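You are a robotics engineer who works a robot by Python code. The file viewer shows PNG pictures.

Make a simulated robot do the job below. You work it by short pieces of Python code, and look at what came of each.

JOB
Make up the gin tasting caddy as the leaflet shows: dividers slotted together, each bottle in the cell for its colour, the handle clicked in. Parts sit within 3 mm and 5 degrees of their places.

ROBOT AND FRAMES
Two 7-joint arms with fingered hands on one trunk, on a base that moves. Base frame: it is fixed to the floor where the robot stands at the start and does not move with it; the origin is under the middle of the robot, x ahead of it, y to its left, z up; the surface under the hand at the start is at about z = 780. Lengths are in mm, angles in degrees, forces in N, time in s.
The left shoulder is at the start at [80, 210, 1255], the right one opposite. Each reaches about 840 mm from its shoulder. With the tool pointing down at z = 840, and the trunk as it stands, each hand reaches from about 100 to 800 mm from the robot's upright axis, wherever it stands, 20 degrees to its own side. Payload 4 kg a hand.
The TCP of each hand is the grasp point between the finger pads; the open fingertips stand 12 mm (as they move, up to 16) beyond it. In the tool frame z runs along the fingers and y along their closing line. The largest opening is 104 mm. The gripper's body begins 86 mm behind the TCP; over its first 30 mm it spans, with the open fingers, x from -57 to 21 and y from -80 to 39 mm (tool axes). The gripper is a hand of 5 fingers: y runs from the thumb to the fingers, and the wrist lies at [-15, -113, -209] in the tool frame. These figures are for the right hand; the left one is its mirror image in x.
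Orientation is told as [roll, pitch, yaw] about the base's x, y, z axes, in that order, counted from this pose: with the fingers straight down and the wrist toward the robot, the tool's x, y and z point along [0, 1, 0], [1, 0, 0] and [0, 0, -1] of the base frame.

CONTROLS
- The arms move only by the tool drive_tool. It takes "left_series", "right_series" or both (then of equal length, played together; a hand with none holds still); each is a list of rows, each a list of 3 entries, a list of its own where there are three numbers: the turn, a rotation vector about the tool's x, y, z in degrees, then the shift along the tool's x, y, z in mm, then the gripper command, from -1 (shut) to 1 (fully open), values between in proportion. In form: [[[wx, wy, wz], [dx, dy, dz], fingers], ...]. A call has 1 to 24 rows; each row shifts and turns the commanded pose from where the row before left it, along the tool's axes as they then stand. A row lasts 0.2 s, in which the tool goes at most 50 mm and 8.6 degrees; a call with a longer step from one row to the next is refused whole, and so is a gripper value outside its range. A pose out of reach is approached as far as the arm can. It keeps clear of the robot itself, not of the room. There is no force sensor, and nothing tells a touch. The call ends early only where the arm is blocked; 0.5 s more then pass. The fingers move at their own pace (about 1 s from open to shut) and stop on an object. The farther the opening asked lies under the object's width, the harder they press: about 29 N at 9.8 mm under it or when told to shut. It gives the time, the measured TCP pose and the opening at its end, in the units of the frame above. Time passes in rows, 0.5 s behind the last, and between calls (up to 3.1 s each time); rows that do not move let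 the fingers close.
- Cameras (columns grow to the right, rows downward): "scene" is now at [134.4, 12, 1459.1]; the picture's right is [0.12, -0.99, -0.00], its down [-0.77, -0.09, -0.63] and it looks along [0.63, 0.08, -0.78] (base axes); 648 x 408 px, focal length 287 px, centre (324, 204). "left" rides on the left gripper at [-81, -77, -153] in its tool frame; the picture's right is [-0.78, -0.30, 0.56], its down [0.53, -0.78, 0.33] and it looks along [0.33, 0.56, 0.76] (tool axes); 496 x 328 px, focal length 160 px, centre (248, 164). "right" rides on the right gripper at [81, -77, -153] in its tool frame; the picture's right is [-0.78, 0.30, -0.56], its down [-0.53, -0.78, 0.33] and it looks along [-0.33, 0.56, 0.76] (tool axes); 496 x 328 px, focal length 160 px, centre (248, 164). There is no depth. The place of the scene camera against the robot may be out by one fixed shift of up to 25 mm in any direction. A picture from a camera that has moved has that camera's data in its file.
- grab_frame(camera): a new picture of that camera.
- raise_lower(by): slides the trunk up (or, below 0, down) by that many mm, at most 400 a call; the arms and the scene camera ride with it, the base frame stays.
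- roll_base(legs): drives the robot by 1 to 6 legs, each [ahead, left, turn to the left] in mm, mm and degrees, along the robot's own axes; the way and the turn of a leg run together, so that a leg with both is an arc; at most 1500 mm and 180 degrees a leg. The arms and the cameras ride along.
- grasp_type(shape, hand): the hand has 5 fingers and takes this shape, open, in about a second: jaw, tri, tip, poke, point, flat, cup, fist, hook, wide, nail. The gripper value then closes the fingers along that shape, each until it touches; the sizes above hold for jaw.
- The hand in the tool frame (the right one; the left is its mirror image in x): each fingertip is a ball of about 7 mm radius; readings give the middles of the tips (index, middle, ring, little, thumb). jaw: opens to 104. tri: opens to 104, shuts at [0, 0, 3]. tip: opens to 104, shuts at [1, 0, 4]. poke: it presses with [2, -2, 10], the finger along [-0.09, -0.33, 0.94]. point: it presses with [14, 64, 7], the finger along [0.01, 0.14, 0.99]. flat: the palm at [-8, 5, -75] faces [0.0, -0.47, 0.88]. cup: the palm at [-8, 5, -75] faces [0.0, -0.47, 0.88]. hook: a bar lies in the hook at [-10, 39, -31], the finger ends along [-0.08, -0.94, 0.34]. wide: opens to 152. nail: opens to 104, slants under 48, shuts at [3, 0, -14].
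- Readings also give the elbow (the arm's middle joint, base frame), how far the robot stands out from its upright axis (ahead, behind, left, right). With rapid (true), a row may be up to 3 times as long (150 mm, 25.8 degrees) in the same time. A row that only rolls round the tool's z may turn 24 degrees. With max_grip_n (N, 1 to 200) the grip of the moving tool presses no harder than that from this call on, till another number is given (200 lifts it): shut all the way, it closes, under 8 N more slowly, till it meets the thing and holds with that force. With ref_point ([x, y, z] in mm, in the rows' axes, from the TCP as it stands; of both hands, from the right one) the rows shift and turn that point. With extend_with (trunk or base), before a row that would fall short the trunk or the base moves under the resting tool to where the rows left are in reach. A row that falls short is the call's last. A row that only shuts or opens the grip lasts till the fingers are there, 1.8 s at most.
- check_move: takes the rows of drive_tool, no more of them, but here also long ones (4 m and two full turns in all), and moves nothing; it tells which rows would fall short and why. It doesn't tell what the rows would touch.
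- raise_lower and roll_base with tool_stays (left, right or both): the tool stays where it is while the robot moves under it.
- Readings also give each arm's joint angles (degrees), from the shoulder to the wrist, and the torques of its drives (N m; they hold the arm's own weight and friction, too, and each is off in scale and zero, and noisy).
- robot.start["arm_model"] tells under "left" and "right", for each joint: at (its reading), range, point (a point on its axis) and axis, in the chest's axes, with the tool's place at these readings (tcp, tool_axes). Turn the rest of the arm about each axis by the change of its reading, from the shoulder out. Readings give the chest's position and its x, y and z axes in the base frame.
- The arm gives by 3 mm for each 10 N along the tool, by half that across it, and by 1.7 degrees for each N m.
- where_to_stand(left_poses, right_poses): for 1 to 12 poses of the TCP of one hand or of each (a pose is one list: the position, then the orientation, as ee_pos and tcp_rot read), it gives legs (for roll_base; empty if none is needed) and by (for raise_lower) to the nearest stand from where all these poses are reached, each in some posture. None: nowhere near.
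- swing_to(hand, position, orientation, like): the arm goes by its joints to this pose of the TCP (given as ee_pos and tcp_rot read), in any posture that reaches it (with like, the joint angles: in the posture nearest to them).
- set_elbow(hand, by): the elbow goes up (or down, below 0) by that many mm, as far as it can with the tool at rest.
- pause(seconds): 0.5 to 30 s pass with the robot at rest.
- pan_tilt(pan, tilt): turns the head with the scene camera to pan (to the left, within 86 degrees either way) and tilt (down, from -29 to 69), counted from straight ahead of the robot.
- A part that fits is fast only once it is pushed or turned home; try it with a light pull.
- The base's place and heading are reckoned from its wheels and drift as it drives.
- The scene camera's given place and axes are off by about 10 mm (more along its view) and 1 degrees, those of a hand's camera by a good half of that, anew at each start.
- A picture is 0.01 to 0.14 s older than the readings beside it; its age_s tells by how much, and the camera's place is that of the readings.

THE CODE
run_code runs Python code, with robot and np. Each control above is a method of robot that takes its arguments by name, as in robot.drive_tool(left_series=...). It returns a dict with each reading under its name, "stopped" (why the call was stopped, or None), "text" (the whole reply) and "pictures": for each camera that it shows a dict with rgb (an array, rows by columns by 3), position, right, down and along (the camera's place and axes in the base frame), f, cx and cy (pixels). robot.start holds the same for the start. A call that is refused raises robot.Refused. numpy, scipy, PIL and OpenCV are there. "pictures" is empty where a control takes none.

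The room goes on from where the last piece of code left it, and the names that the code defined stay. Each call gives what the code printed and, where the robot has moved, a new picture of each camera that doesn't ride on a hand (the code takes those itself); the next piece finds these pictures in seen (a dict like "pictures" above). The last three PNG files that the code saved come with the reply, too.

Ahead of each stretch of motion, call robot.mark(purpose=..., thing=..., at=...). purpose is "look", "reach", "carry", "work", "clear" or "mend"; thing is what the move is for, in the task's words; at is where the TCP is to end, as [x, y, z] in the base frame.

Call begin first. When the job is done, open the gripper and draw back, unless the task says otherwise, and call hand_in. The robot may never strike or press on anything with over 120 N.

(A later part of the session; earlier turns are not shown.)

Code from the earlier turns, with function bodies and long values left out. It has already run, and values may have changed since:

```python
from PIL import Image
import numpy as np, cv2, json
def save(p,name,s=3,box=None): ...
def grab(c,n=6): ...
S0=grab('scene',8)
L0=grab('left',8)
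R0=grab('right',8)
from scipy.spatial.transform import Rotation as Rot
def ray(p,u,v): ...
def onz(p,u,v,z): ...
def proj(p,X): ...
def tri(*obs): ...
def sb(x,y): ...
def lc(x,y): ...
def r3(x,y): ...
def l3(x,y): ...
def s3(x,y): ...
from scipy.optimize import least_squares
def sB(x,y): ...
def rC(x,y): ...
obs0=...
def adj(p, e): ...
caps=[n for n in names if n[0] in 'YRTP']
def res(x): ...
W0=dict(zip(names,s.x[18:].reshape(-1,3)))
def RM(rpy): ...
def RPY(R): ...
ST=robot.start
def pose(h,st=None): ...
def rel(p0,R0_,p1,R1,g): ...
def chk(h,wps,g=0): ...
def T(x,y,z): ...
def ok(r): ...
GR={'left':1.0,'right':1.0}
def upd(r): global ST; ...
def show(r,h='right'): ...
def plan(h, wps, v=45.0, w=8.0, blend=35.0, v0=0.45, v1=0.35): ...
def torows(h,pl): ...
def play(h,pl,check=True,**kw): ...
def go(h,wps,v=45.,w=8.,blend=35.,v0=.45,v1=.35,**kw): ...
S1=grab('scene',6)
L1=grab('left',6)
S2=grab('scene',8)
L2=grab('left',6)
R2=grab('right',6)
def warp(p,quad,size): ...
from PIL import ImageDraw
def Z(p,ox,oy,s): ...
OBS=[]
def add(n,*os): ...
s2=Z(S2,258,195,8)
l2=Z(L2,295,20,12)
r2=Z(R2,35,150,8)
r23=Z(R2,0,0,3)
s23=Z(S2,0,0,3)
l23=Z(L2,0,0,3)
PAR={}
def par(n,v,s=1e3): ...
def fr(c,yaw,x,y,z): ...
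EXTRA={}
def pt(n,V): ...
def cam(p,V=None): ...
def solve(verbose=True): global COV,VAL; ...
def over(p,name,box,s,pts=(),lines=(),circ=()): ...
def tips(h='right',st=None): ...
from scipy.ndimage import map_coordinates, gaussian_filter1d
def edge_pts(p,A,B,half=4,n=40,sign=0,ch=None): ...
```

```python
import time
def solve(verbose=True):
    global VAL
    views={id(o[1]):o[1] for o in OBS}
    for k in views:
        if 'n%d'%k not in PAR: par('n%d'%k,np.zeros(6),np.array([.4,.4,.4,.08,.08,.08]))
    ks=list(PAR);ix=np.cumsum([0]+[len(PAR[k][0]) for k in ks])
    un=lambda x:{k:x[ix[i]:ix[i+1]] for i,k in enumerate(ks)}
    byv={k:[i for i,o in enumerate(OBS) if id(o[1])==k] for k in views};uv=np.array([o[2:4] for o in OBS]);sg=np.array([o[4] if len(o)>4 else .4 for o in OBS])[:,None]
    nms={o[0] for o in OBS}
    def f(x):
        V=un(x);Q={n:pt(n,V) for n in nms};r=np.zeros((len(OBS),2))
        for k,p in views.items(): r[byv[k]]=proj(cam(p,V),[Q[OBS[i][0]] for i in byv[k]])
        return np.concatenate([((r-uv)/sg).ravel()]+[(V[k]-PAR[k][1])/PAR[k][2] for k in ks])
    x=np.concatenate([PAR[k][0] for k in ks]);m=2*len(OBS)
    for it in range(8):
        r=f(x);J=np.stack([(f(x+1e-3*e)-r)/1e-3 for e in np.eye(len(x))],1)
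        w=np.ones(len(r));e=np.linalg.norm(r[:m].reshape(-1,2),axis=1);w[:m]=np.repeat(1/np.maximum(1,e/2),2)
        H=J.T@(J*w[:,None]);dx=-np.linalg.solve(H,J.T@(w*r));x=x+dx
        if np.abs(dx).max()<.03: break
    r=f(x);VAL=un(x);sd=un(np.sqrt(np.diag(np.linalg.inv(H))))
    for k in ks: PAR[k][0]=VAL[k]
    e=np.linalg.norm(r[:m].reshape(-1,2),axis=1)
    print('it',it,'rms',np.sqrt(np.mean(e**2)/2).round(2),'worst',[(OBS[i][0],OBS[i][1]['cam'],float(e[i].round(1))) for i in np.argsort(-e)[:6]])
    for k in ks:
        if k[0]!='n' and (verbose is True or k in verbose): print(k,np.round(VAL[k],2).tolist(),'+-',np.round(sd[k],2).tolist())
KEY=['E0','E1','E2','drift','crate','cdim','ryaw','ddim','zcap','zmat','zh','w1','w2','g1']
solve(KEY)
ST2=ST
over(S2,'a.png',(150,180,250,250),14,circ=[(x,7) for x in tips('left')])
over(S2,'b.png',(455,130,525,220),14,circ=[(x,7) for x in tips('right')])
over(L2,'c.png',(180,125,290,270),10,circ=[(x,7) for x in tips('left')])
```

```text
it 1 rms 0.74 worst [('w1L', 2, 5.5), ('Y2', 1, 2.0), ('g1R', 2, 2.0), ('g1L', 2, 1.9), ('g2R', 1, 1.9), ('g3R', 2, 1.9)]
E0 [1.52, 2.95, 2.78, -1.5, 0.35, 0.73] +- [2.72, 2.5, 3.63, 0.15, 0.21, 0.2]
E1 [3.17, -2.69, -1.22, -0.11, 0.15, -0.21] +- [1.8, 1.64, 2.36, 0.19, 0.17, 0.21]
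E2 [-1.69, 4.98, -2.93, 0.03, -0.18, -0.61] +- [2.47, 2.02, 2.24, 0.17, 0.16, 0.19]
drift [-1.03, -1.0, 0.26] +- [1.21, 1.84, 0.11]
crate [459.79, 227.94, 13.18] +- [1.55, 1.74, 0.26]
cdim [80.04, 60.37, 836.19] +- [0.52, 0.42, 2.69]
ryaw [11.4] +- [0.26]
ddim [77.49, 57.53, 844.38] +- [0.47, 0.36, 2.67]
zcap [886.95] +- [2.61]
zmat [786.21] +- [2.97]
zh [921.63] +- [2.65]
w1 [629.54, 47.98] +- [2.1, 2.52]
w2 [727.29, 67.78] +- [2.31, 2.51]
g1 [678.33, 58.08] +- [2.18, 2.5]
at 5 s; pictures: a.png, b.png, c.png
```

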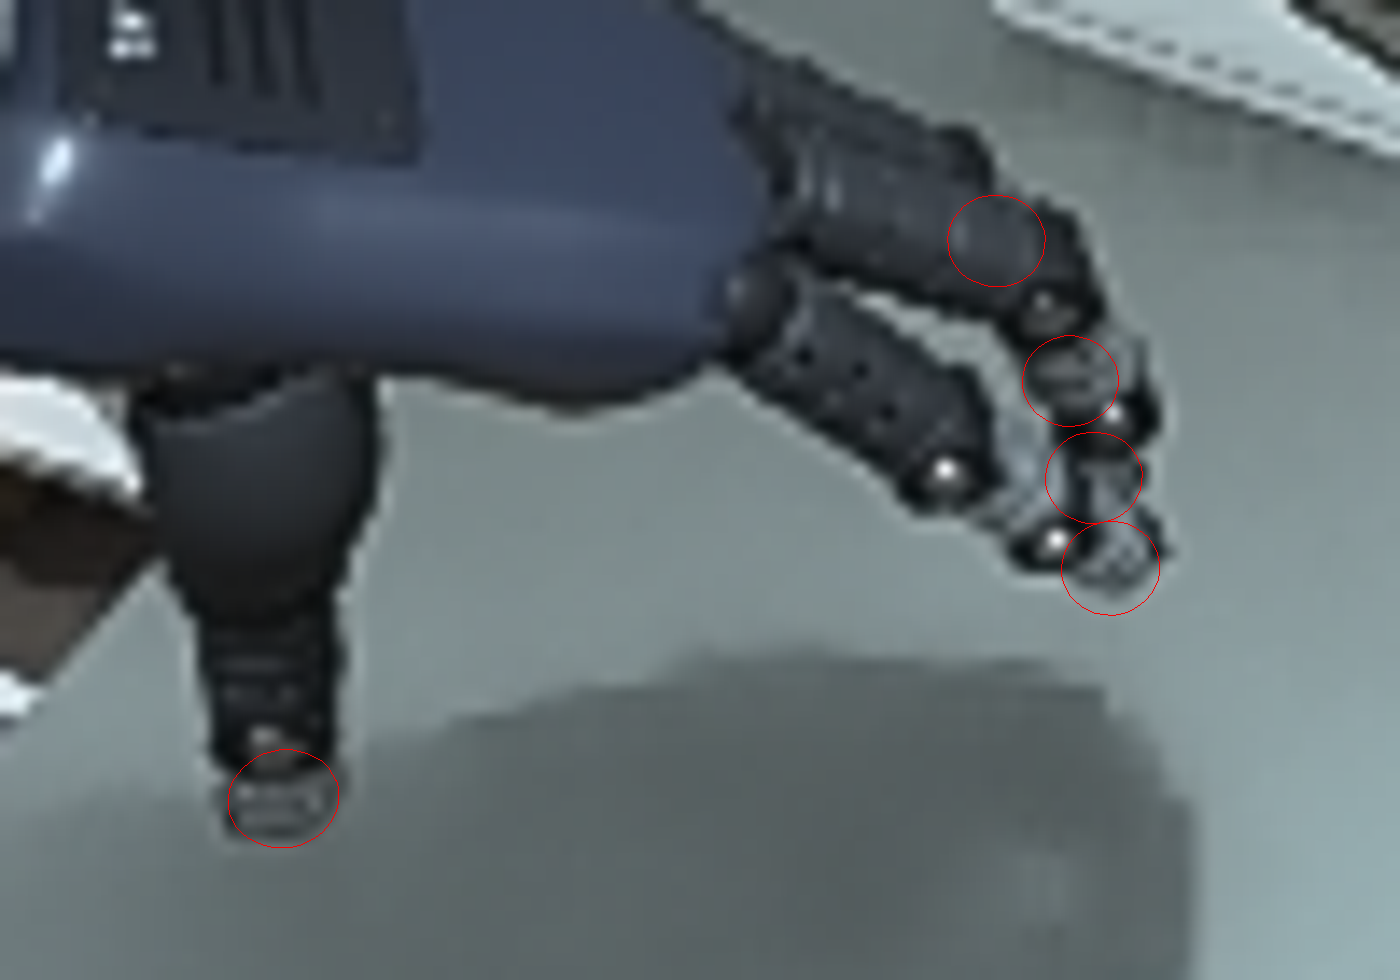

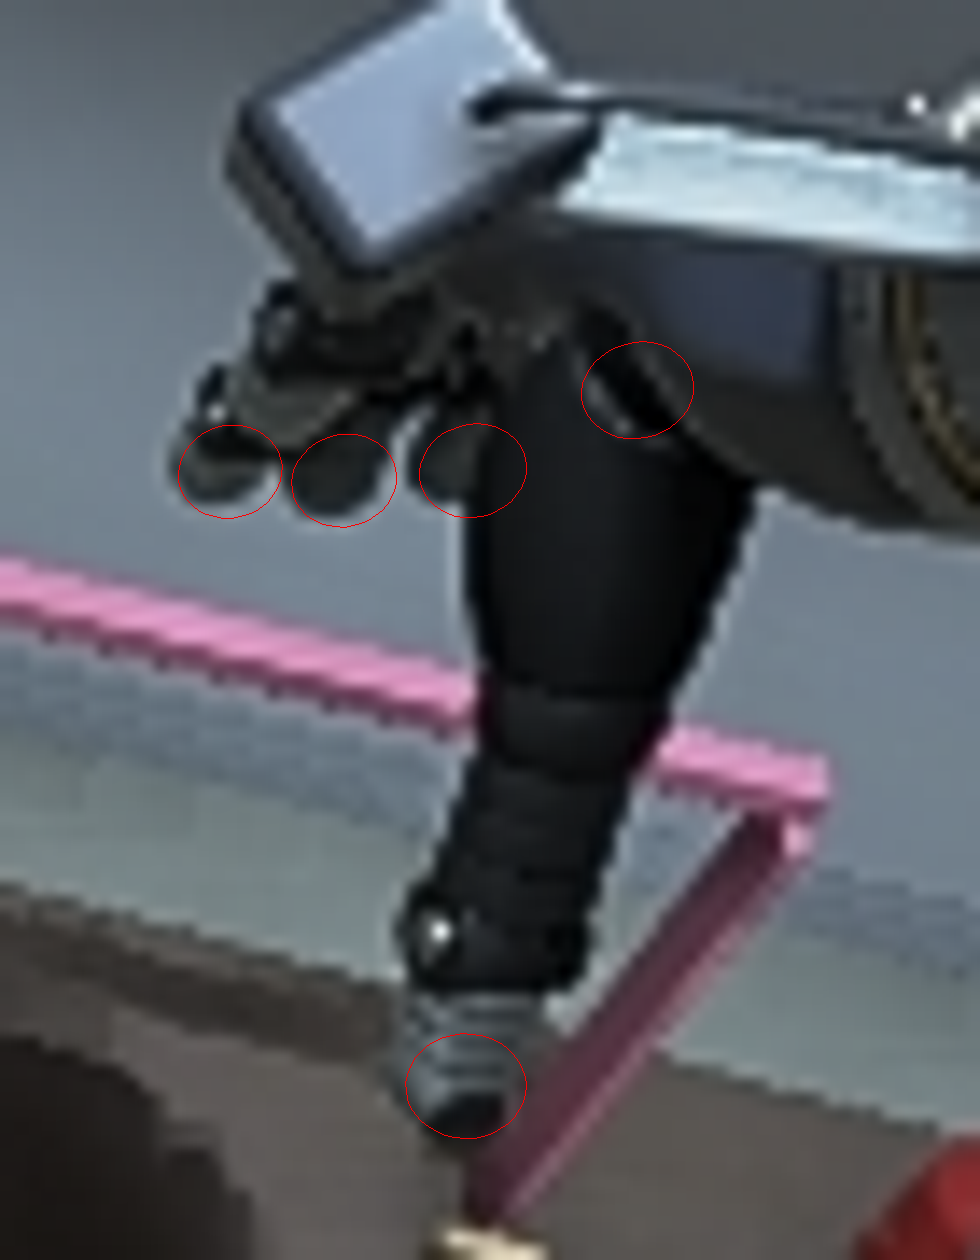

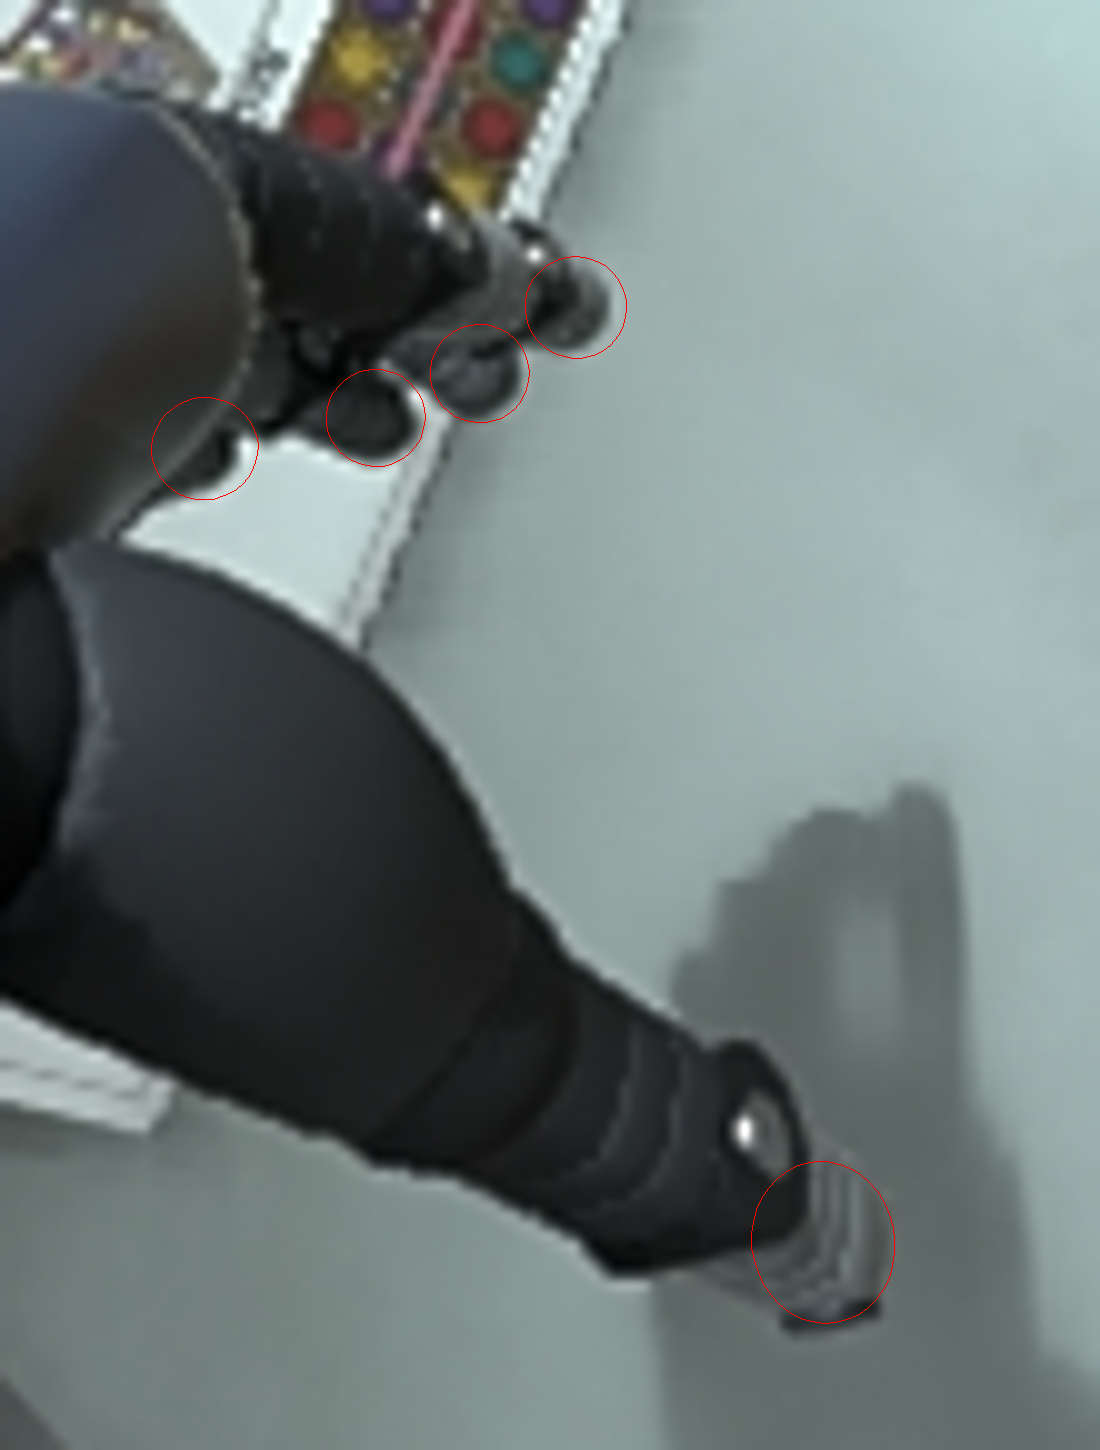

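```python
def fixed(n,X): EXTRA[n]=(lambda X:lambda V:X)(np.array(X))
tl,tr=tips('left',ST2),tips('right',ST2)
for i in range(5): fixed('tl%d'%i,tl[i]);fixed('tr%d'%i,tr[i])
z=Z(R2,190,110,10)
for i,(x,y) in {0:(673,407),1:(763,475),2:(865,527),4:(405,1315)}.items(): OBS.append(('tr%d'%i,)+z(x,y)+(.6 if i<4 else 1,))
z=Z(L2,180,125,10)
for i,(x,y) in {0:(567,305),1:(477,377),2:(370,418),4:(822,1250)}.items(): OBS.append(('tl%d'%i,)+z(x,y)+(.6 if i<4 else 1,))
z=Z(S2,455,130,14)
for i,(x,y) in {0:(215,462),1:(333,474),4:(460,1095)}.items(): OBS.append(('tr%d'%i,)+z(x,y)+(.6,))
z=Z(S2,150,180,14)
for i,(x,y) in {0:(1110,553),4:(280,797)}.items(): OBS.append(('tl%d'%i,)+z(x,y)+(.6,))
OBS[:]=[o for o in OBS if not(o[0]=='w1L' and o[1] is R0)]
solve(KEY)
ry=VAL['ryaw'][0]
tgt=fr(VAL['w1'],ry,0,0,VAL['ddim'][2]+40)
robot.mark(purpose='reach',thing='long divider',at=list(map(float,fr(VAL['w1'],ry,0,0,VAL['ddim'][2]-8))))
r=upd(robot.grasp_type(shape='tri',hand='right'));print(r['right_fingertips'],r['right_opening'])
r=go('right',[(tgt,RM((0,0,ry)),-0.4)]);print(r['right_fingertips'])
def snap(cs=('right',),n=4):
    out=[]
    for c in cs:
        p=grab(c,n);p['cam']=['scene','left','right'].index(c);p['stand']=1;p['st']=ST;out.append(p)
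    return out if len(out)>1 else out[0]
R3_,S3,L3=snap(('right','scene','left'))
def allpts(): return [pt(n,VAL) for n in {o[0] for o in OBS} if n[0]!='t']
over(R3_,'a.png',(0,0,496,328),4,pts=[x for x in allpts() if (x-R3_['position'])@R3_['along']>20],circ=[(x,7) for x in tips()]);
```

```text
it 1 rms 0.64 worst [('g1R', 2, 2.0), ('g2R', 1, 1.9), ('Y2', 1, 1.9), ('w1R', 2, 1.8), ('g3R', 2, 1.8), ('R1', 1, 1.8)]
E0 [2.4, 3.2, 2.5, -1.54, 0.35, 0.74] +- [2.07, 1.63, 0.95, 0.14, 0.16, 0.1]
E1 [3.67, -2.71, -0.54, -0.11, 0.21, -0.18] +- [0.82, 0.84, 1.09, 0.15, 0.14, 0.11]
E2 [-1.63, 5.68, -1.7, -0.01, -0.14, -0.62] +- [0.8, 0.69, 1.17, 0.12, 0.15, 0.1]
drift [-0.94, -1.62, 0.28] +- [0.88, 1.4, 0.1]
crate [459.86, 227.06, 13.17] +- [0.65, 0.64, 0.16]
cdim [80.21, 60.48, 834.7] +- [0.29, 0.26, 1.23]
ryaw [11.43] +- [0.15]
ddim [77.75, 57.58, 842.88] +- [0.24, 0.2, 1.32]
zcap [885.72] +- [1.34]
zmat [784.95] +- [2.37]
zh [920.2] +- [1.49]
w1 [629.69, 46.98] +- [0.87, 0.61]
w2 [727.84, 66.44] +- [0.98, 0.56]
g1 [678.76, 56.76] +- [0.91, 0.57]
[[9.6, 57.8, 2.2], [-9.6, 59.0, 3.7], [-24.7, -7.6, -51.5], [-35.6, -8.9, -55.0], [-0.2, -59.3, 2.3]] 102.2
t 8.6 stopped None | pos [631.1, 47.9, 883.6] rot [0.2, 0.0, 11.5] open 31.1 | cmd [629.7  47.  882.9] [ 0.   0.  11.4] | q [-2.8, -9.9, -7.2, 121.8, -15.7, -77.6, 22.9] chest z 1253.5
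[[9.6, 21.3, 3.4], [-9.1, 21.9, 5.0], [-25.0, -7.3, -56.4], [-36.0, -7.6, -61.8], [0.5, -23.1, 3.2]]
at 9 s; pictures: scene, a.png
```

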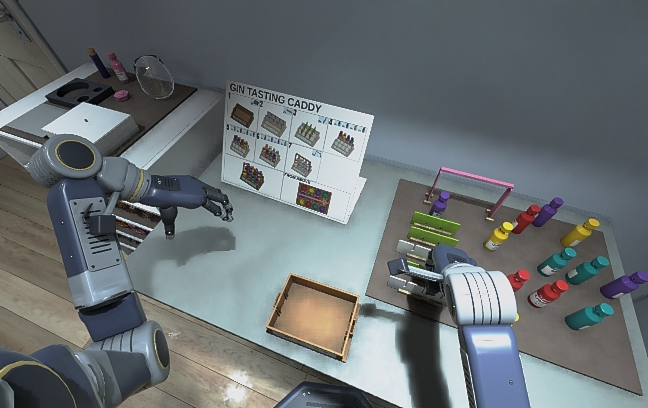

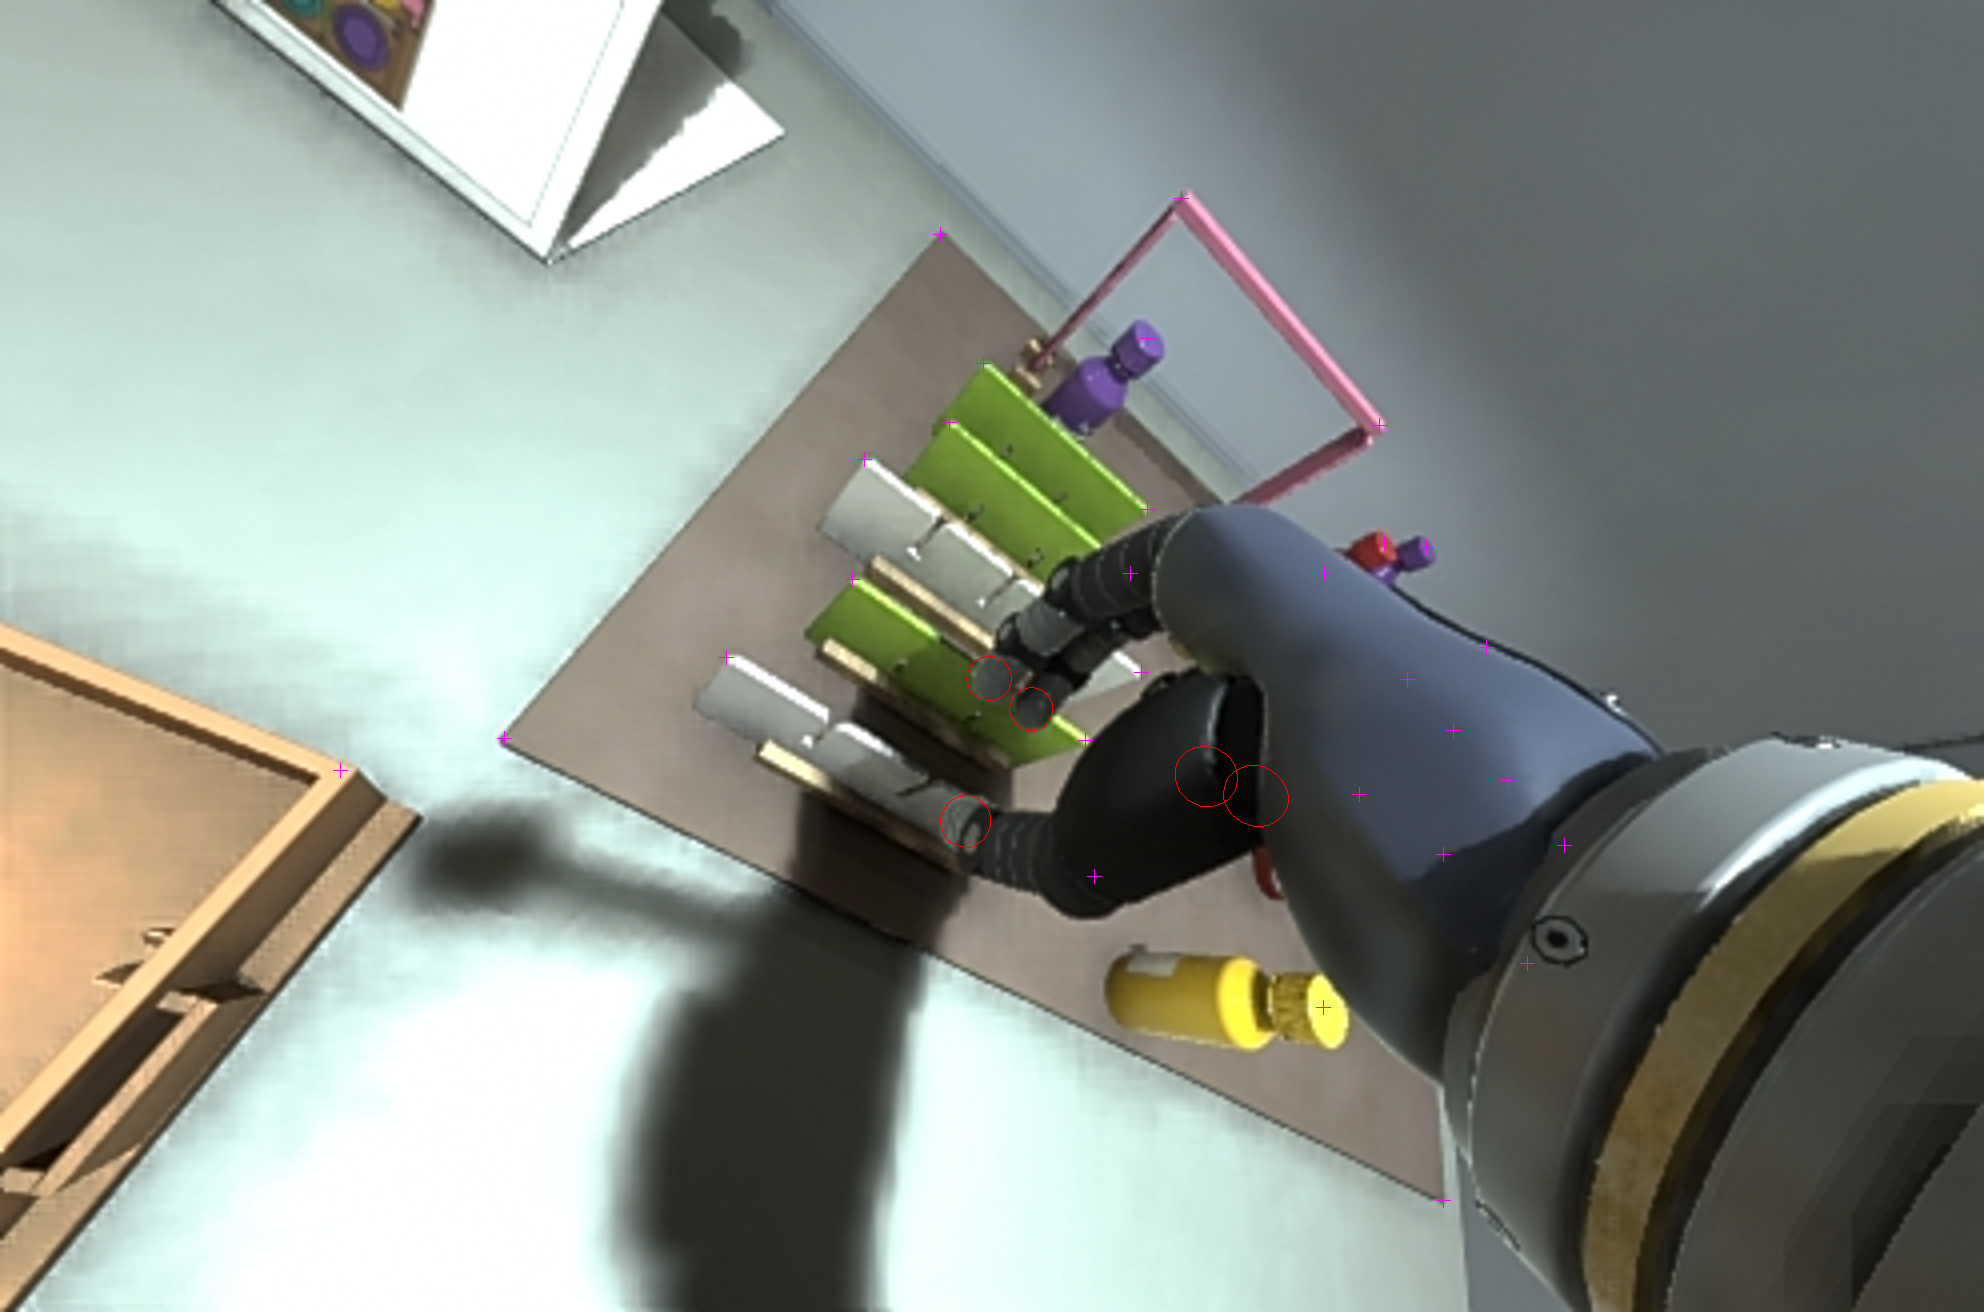

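```python
save(R3_,'a.png',12,(165,80,300,225))
save(R3_,'b.png',10,(0,150,135,328))
save(S3,'c.png',8,(425,160,648,340))
```

```text
at 9 s; pictures: a.png, b.png, c.png
```

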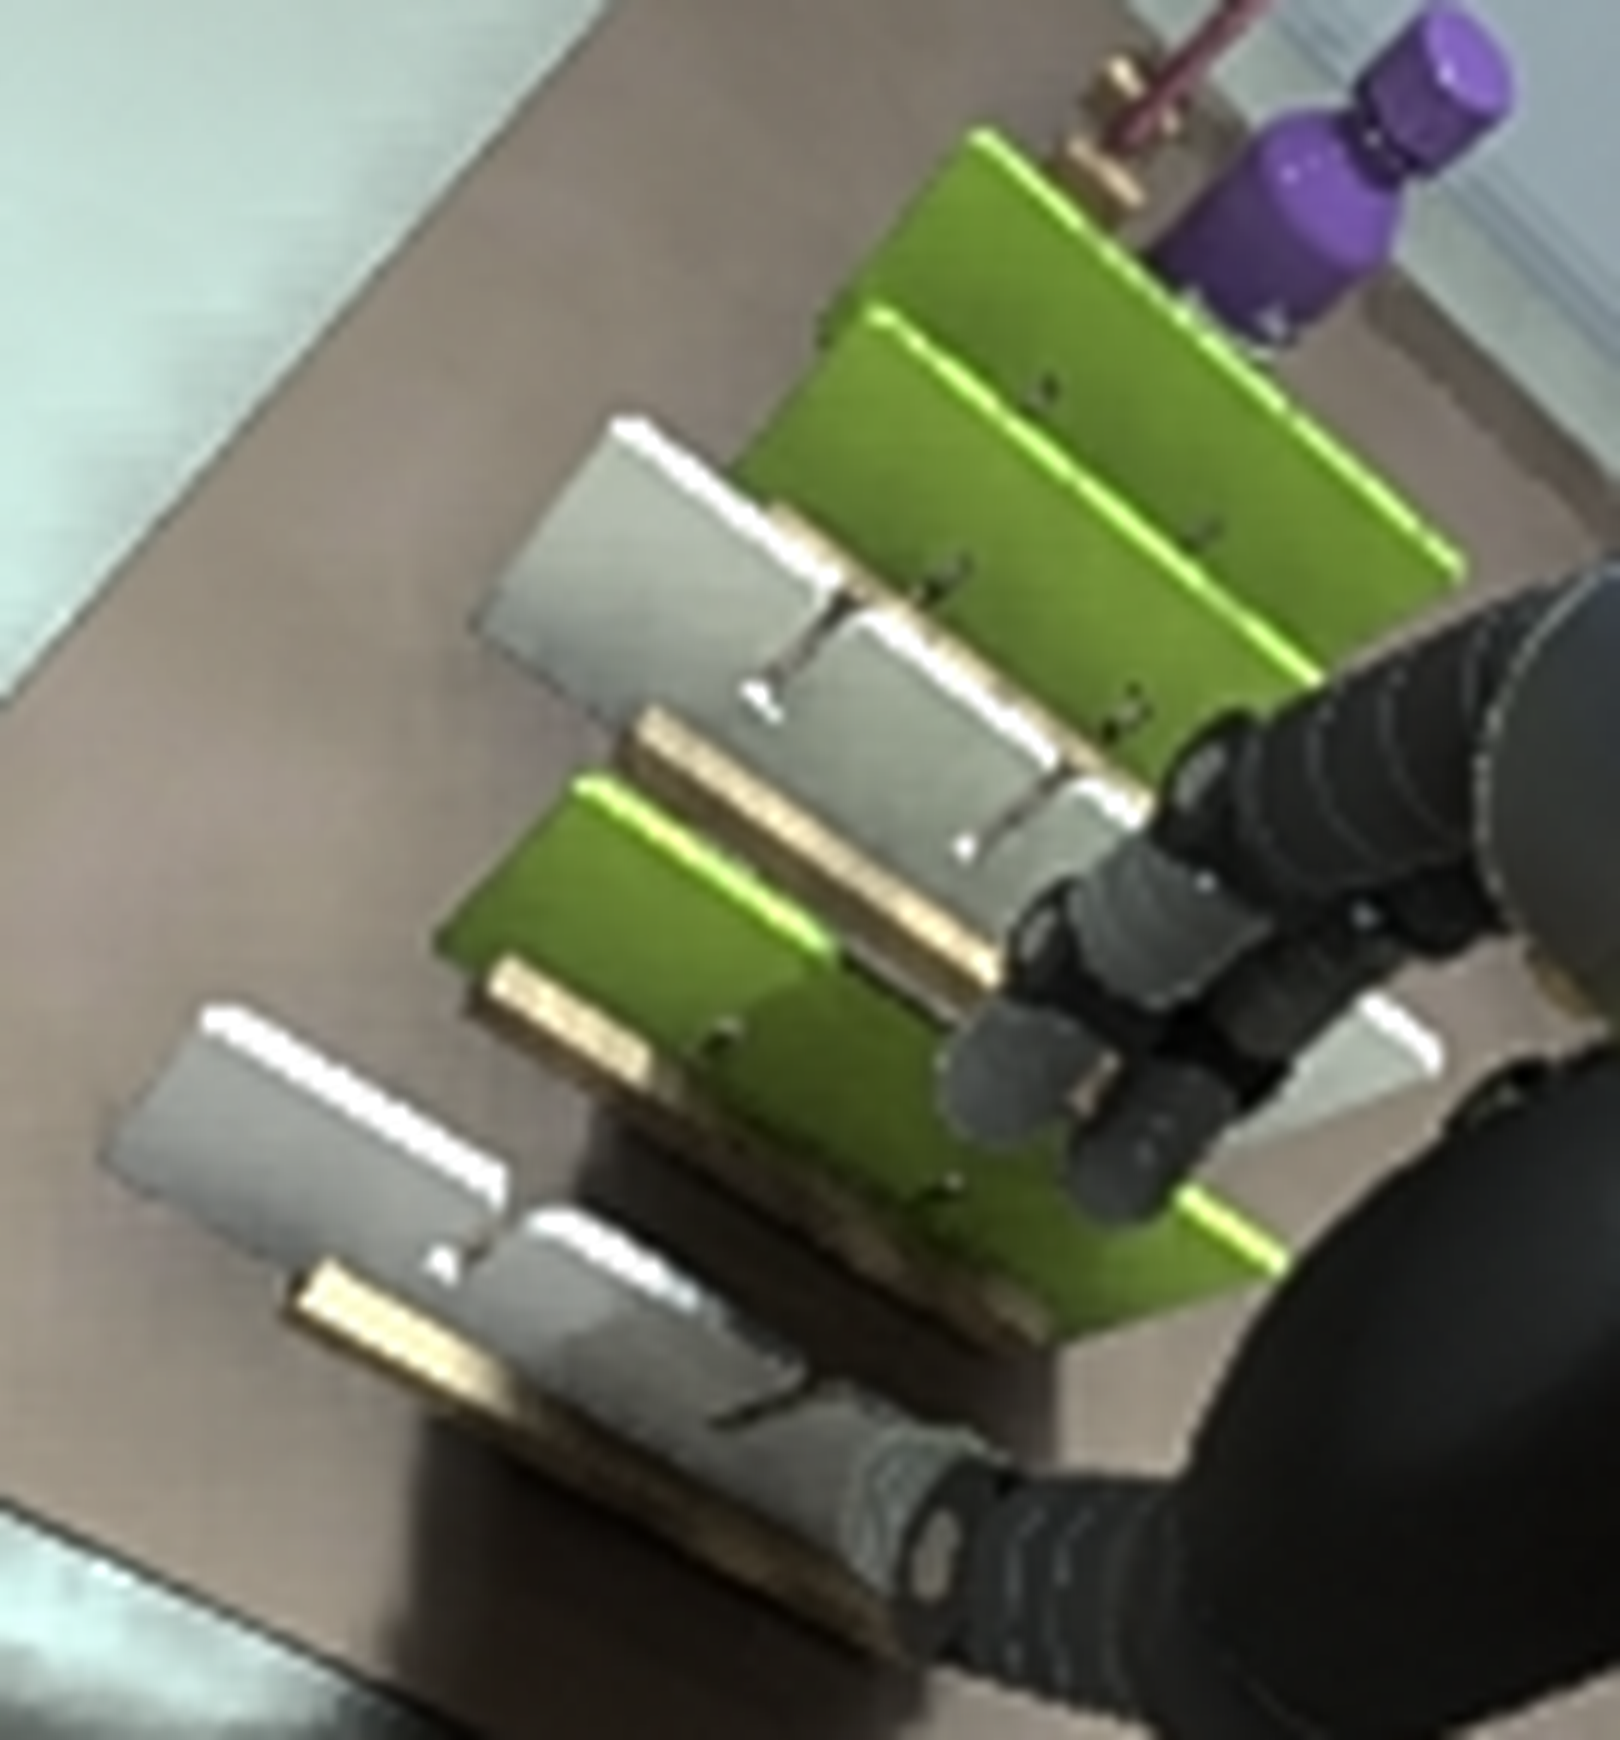

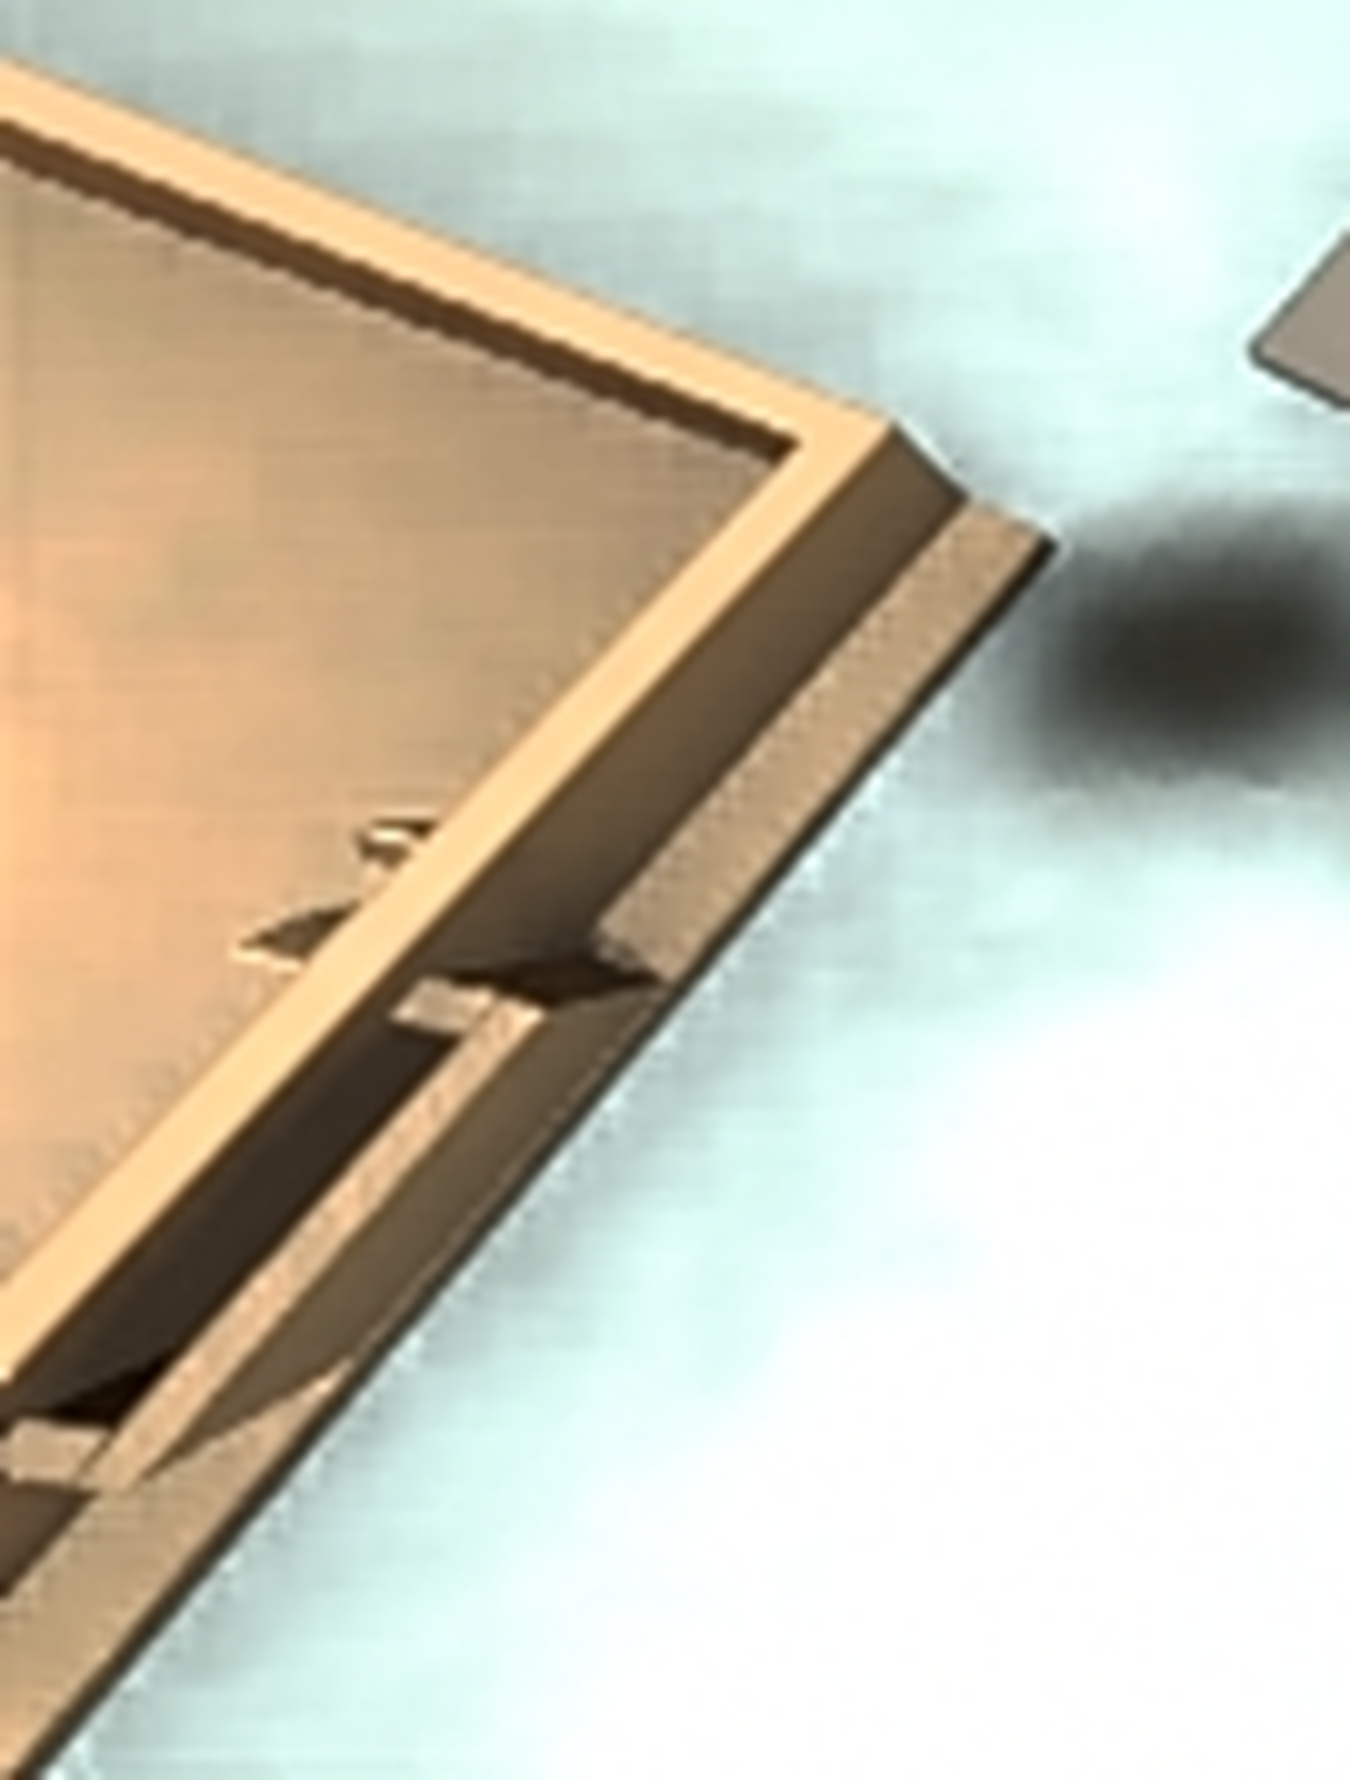

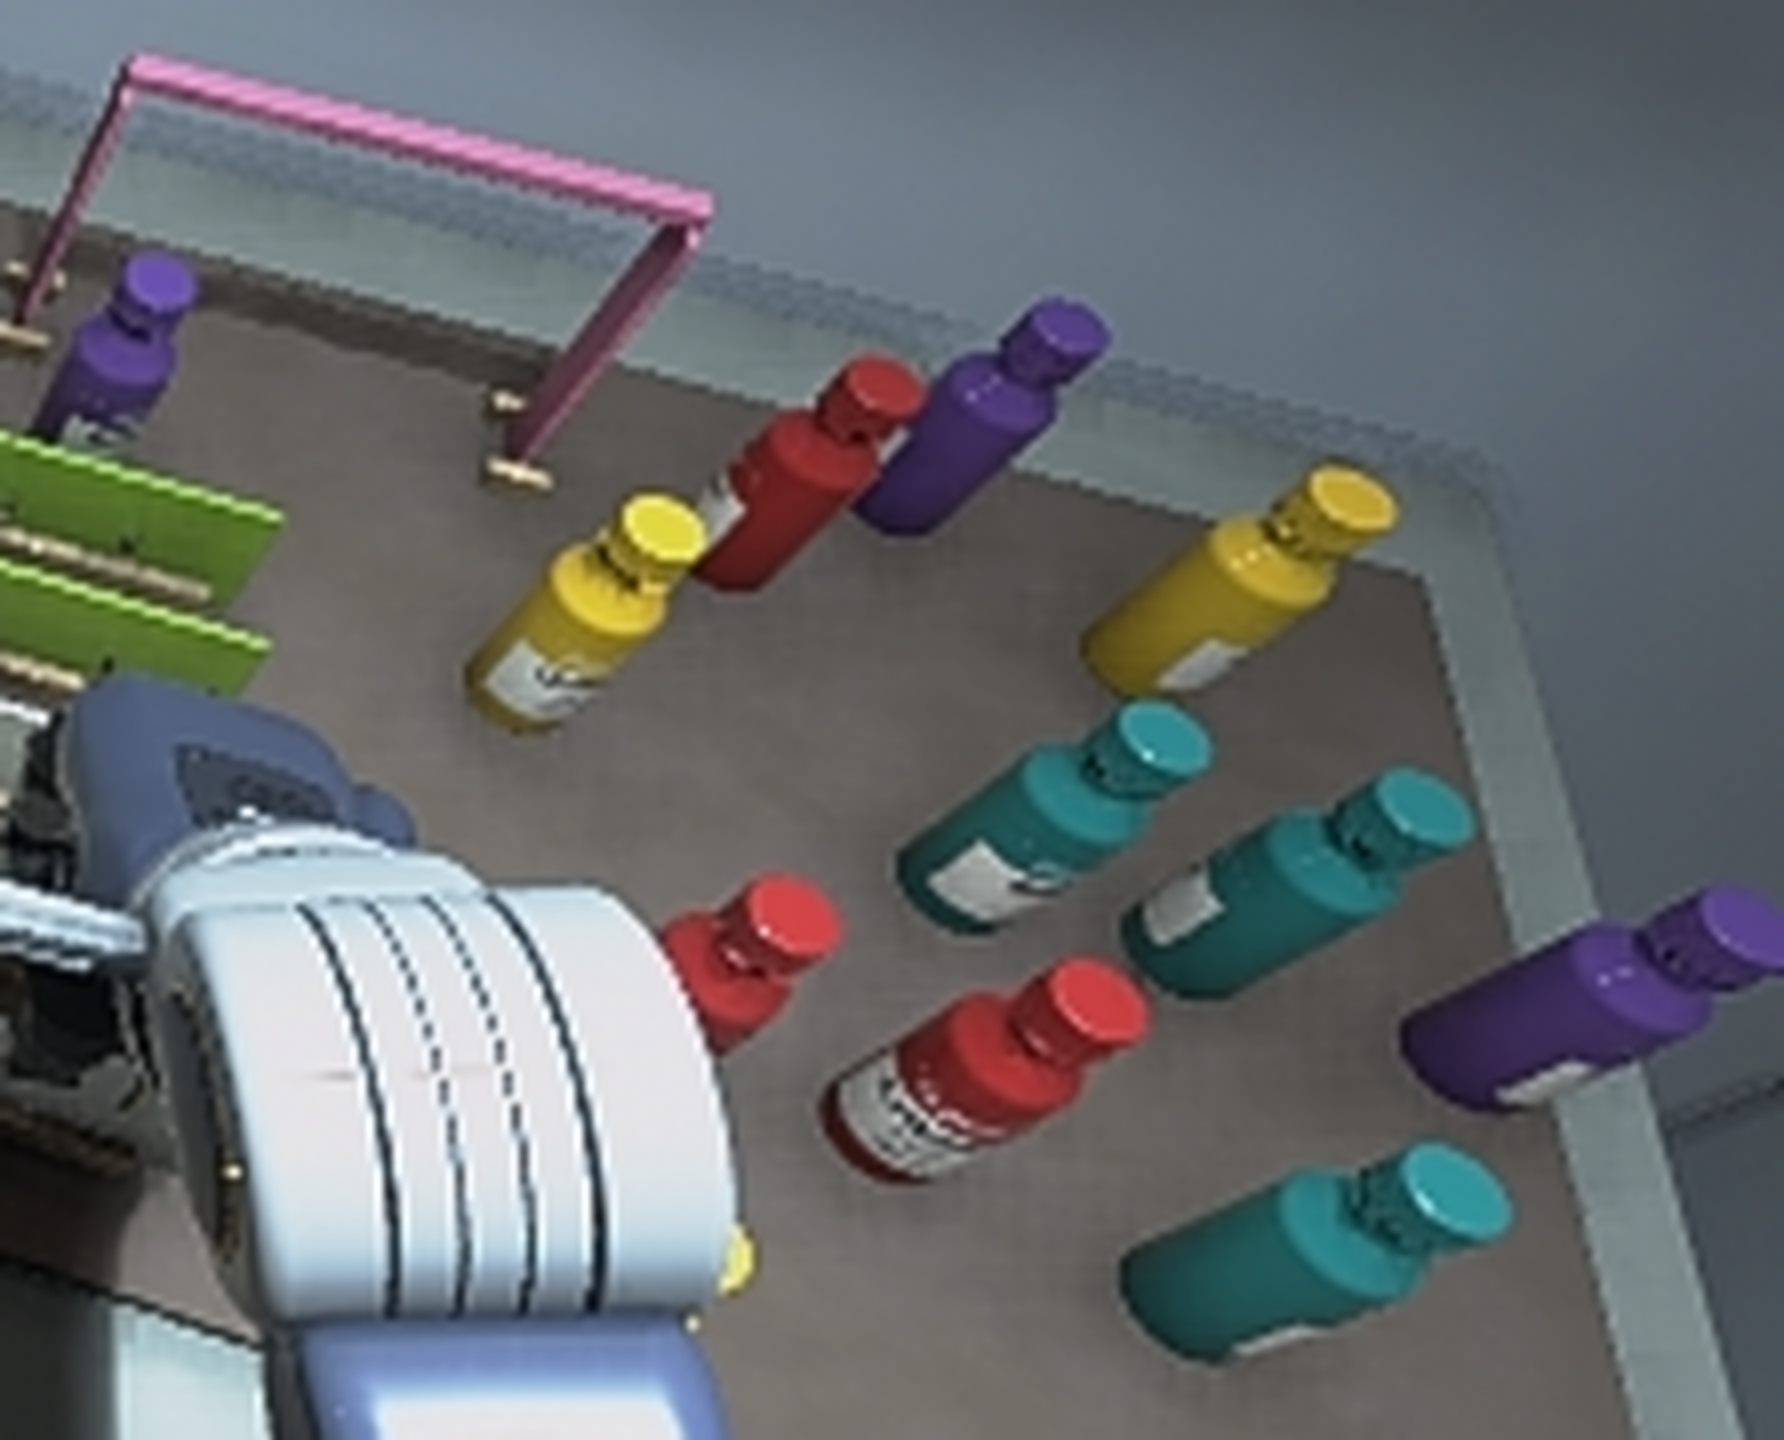

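```python
ra=Z(R3_,165,80,12);rb=Z(R3_,0,150,10);sc=Z(S3,425,160,8);r4=Z(R3_,0,0,4)
for n,u in dict(w1L=(208,1012),g1L=(580,778),w2L=(618,423),g2L=(872,310),g3L=(975,133),g3R=(1467,570),w2R=(1443,1060),P3=(1468,58)).items(): add(n,ra(*u))
add('cFR',rb(845,435));add('matNL',rb(1250,347));add('Y1',r4(1328,1012));add('hL',r4(1184,195),sc(130,66));add('hR',r4(1383,428),sc(712,205));add('matFL',r4(942,234));add('matNR',r4(1446,1202))
for n,u in dict(P3=(160,280),Y2=(663,527),R3=(884,385),P2=(1070,330),Y3=(1352,500),T2=(1165,737),T3=(1425,805),P1=(1747,922),R1=(795,912),R2=(1098,998),T1=(1460,1188),matFR=(1425,575)).items(): add(n,sc(*u))
t3=tips('right',R3_['st'])
for i,u in {0:(1003,1080),1:(1127,1170)}.items(): fixed('t3_%d'%i,t3[i]);OBS.append(('t3_%d'%i,)+ra(*u)+(.6,))
# bottom corners of the dividers (near face)
for d,u in dict(w1=(100,1155),g1=(432,940),w2=(475,620)).items():
    EXTRA[d+'bL']=(lambda d:lambda V:fr(V[d],V['ryaw'][0],-1.8,V['ddim'][0 if d[0]=='w' else 1],V['zmat'][0]))(d);add(d+'bL',ra(*u))
solve()
def loc(X,c,yaw): 
    d=np.array(X,float)-[c[0],c[1],0];return Rot.from_euler('z',-yaw,degrees=True).apply(d)
def pz(o,z): return onz(cam(o[0]),o[1],o[2],z)
def pplane(o,P0,n):
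    O,d=ray(cam(o[0]),o[1],o[2]);return O+d*((P0-O)@n)/(d@n)
cr=VAL['crate'];zr=VAL['cdim'][2];ex=fr((0,0),cr[2],1,0,0);ey=fr((0,0),cr[2],0,1,0)
C=lambda X:loc(X,cr,cr[2])
print('rim outer/inner FR',C(pz(rb(892,422),zr)),C(pz(rb(798,443),zr)))
oy=C(pz(rb(892,422),zr))[1]
print('wall foot',C(pplane(rb(968,497),fr(cr,cr[2],0,oy,0),ey)),'socket top far',C(pplane(rb(425,980),fr(cr,cr[2],0,oy,0),ey)),C(pplane(rb(392,1018),fr(cr,cr[2],0,oy,0),ey)),'near',C(pplane(rb(15,1420),fr(cr,cr[2],0,oy,0),ey)))
zs=C(pplane(rb(425,980),fr(cr,cr[2],0,oy,0),ey))[2]
print('socket',[C(pz(rb(*u),zs)) for u in [(545,1012),(460,1035),(110,1430),(125,1492)]])
print('ribs',[C(pz(rb(*u),zr)) for u in [(385,815),(440,820),(235,950),(300,968),(355,850),(310,912)]])
print('ribs L2',[C(pz(l2(*u),zr)) for u in [(555,335),(615,315),(842,258),(908,240),(352,1115),(413,1112),(652,1105),(725,1103)]])
print('inner corners L2',[C(pz(l2(*u),zr)) for u in [(345,388),(1210,150),(1030,1098),(132,1135)]])
print('floor',C(pplane(l2(385,572),fr(cr,cr[2],58.5,0,0),ex)),C(pplane(l2(235,1120),fr(cr,cr[2],58.5,0,0),ex)))
ry=VAL['ryaw'][0];nx=fr((0,0),ry,1,0,0)
for d,us in dict(w1=[(503,1195),(530,1220),(442,1268),(715,1425)],w2=[(755,697),(963,850)],g1=[(725,1025),(950,1185),(1050,1345)],g2=[(960,563),(1135,700)]).items(): print(d,[loc(pplane(ra(*u),fr(VAL[d],ry,-1.8,0,0),nx),VAL[d],ry) for u in us])
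```

```text
it 4 rms 0.7 worst [('R1', 1, 2.7), ('w1bL', 2, 2.4), ('g1R', 2, 2.2), ('Y2', 1, 2.2), ('g3R', 2, 2.2), ('R2', 2, 2.0)]
E0 [1.68, 3.92, 2.67, -1.48, 0.42, 0.77] +- [1.84, 1.51, 0.89, 0.13, 0.14, 0.09]
E1 [3.85, -2.52, -0.63, -0.07, 0.17, -0.17] +- [0.8, 0.82, 1.05, 0.14, 0.14, 0.11]
E2 [-2.96, 5.35, -1.36, -0.04, 0.05, -0.63] +- [0.57, 0.51, 1.05, 0.1, 0.11, 0.09]
drift [-1.32, -0.89, 0.24] +- [0.77, 1.2, 0.09]
crate [459.66, 227.27, 13.1] +- [0.55, 0.54, 0.15]
cdim [80.1, 60.32, 834.96] +- [0.26, 0.23, 1.11]
ryaw [11.3] +- [0.14]
ddim [77.76, 57.67, 841.98] +- [0.21, 0.18, 1.13]
zcap [886.04] +- [1.13]
zmat [788.67] +- [1.33]
zh [921.15] +- [1.22]
w1 [630.32, 47.0] +- [0.78, 0.52]
w2 [728.51, 66.4] +- [0.89, 0.47]
g1 [679.43, 56.87] +- [0.83, 0.49]
g2 [777.17, 76.03] +- [0.98, 0.48]
g3 [826.2, 86.21] +- [1.07, 0.49]
Y1 [643.8, -109.74] +- [1.04, 0.83]
R1 [746.16, -113.83] +- [1.1, 0.75]
R2 [763.99, -183.16] +- [1.2, 0.89]
T1 [755.77, -262.74] +- [1.36, 1.04]
Y2 [855.98, -60.66] +- [1.35, 0.71]
T2 [856.61, -190.7] +- [1.38, 0.95]
T3 [870.14, -252.52] +- [1.43, 1.05]
P1 [874.91, -323.8] +- [1.5, 1.23]
R3 [947.08, -106.73] +- [1.72, 0.95]
P2 [1002.3, -152.8] +- [1.9, 1.09]
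Y3 [975.57, -231.36] +- [1.7, 1.16]
P3 [870.26, 95.12] +- [1.26, 0.56]
hL [918.61, 131.6] +- [1.45, 0.57]
hR [953.44, -37.97] +- [1.66, 0.74]
matNL [567.94, 155.7] +- [0.73, 0.6]
matFL [955.58, 232.7] +- [1.64, 0.85]
matNR [676.53, -386.29] +- [1.49, 1.52]
matFR [1064.92, -310.93] +- [2.28, 1.6]
rim outer/inner FR [ 62.5 -82.2 835. ] [ 58.2 -77.9 835. ]
wall foot [ 62.5 -82.2 791.9] socket top far [ 14.4 -82.2 823.6] [ 11.6 -82.2 823.1] near [-14.  -82.2 824.9]
socket [array([ 14.5, -90.1, 823.6]), array([ 11.7, -86.6, 823.6]), array([-14. , -86.7, 823.6]), array([-17. , -90. , 823.6])]
ribs [array([ 24.8, -75.3, 835. ]), array([ 25.5, -78.2, 835. ]), array([ 14.8, -74.4, 835. ]), array([ 14.8, -78.3, 835. ]), array([ 22.3, -75.5, 835. ]), array([ 18. , -76.2, 835. ])]
ribs L2 [array([ 24.8, -76.9, 835. ]), array([ 16. , -77.8, 835. ]), array([-15.3, -76.6, 835. ]), array([-23.6, -76.6, 835. ]), array([ 24.7,  75.3, 835. ]), array([ 15.9,  75.3, 835. ]), array([-15.9,  76.3, 835. ]), array([-24.7,  76.6, 835. ])]
inner corners L2 [array([ 58.7, -78. , 835. ]), array([-58.3, -78.1, 835. ]), array([-58.3,  78.2, 835. ]), array([ 58.9,  76.8, 835. ])]
floor [ 58.5 -77.  793.6] [ 58.5  47.1 793.8]
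w1 [array([ -1.8,  42.9, 844.4]), array([ -1.8,  38.6, 842.3]), array([ -1.8,  39.7, 817.1]), array([ -1.8,   0.6, 817.3])]
w2 [array([ -1.8,  39.8, 814.9]), array([ -1.8,   0.3, 814.9])]
g1 [array([ -1.8,  21.6, 815.4]), array([ -1.8, -19.4, 812.9]), array([ -1.8, -56.9, 788.5])]
g2 [array([ -1.8,  20.9, 814.4]), array([ -1.8, -17.4, 814.9])]
at 9 s; pictures: none, as the robot has not moved
```

```python
ry=VAL['ryaw'][0]
g_=fr(VAL['w1'],ry,0,0,834)
r=go('right',[(g_,RM((0,0,ry)),-0.55)],v=22)
print('in divider frame',loc(pose('right')[0],VAL['w1'],ry))
def grip(g,n=None,h='right',extra=0):
    kw={} if n is None else dict(max_grip_n=n)
    r=upd(robot.drive_tool(**{h+'_series':[[[0,0,0],[0,0,0],g]]*(1+extra)},**kw));GR[h]=g;show(r,h);print(r[h+'_fingertips']);return r
r=grip(-1,18)
R4,L4=snap(('right','left'))
save(R4,'a.png',10,(140,110,310,230));save(L4,'b.png',12,(230,0,350,80))
```

```text
t 9.9 stopped None | pos [630.4, 46.1, 835.2] rot [0.2, 0.0, 11.5] open 21.2 | cmd [630.3  47.  834. ] [ 0.   0.  11.3] | q [-2.6, -13.9, -6.8, 114.7, -16.6, -66.7, 25.3] chest z 1253.5
in divider frame [ -0.1  -0.9 835.2]
t 11.2 stopped None | pos [630.7, 46.2, 834.7] rot [0.2, 0.0, 11.5] open 0.0 | cmd [630.3  47.  834. ] [ 0.   0.  11.3] | q [-2.6, -13.9, -6.8, 114.6, -16.6, -66.6, 25.3] chest z 1253.4
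[[8.0, 3.5, 3.9], [-9.5, 4.1, 2.4], [-24.7, -7.4, -57.1], [-36.9, -7.4, -63.0], [0.0, -5.5, 3.2]]
at 11 s; pictures: scene, a.png, b.png
```

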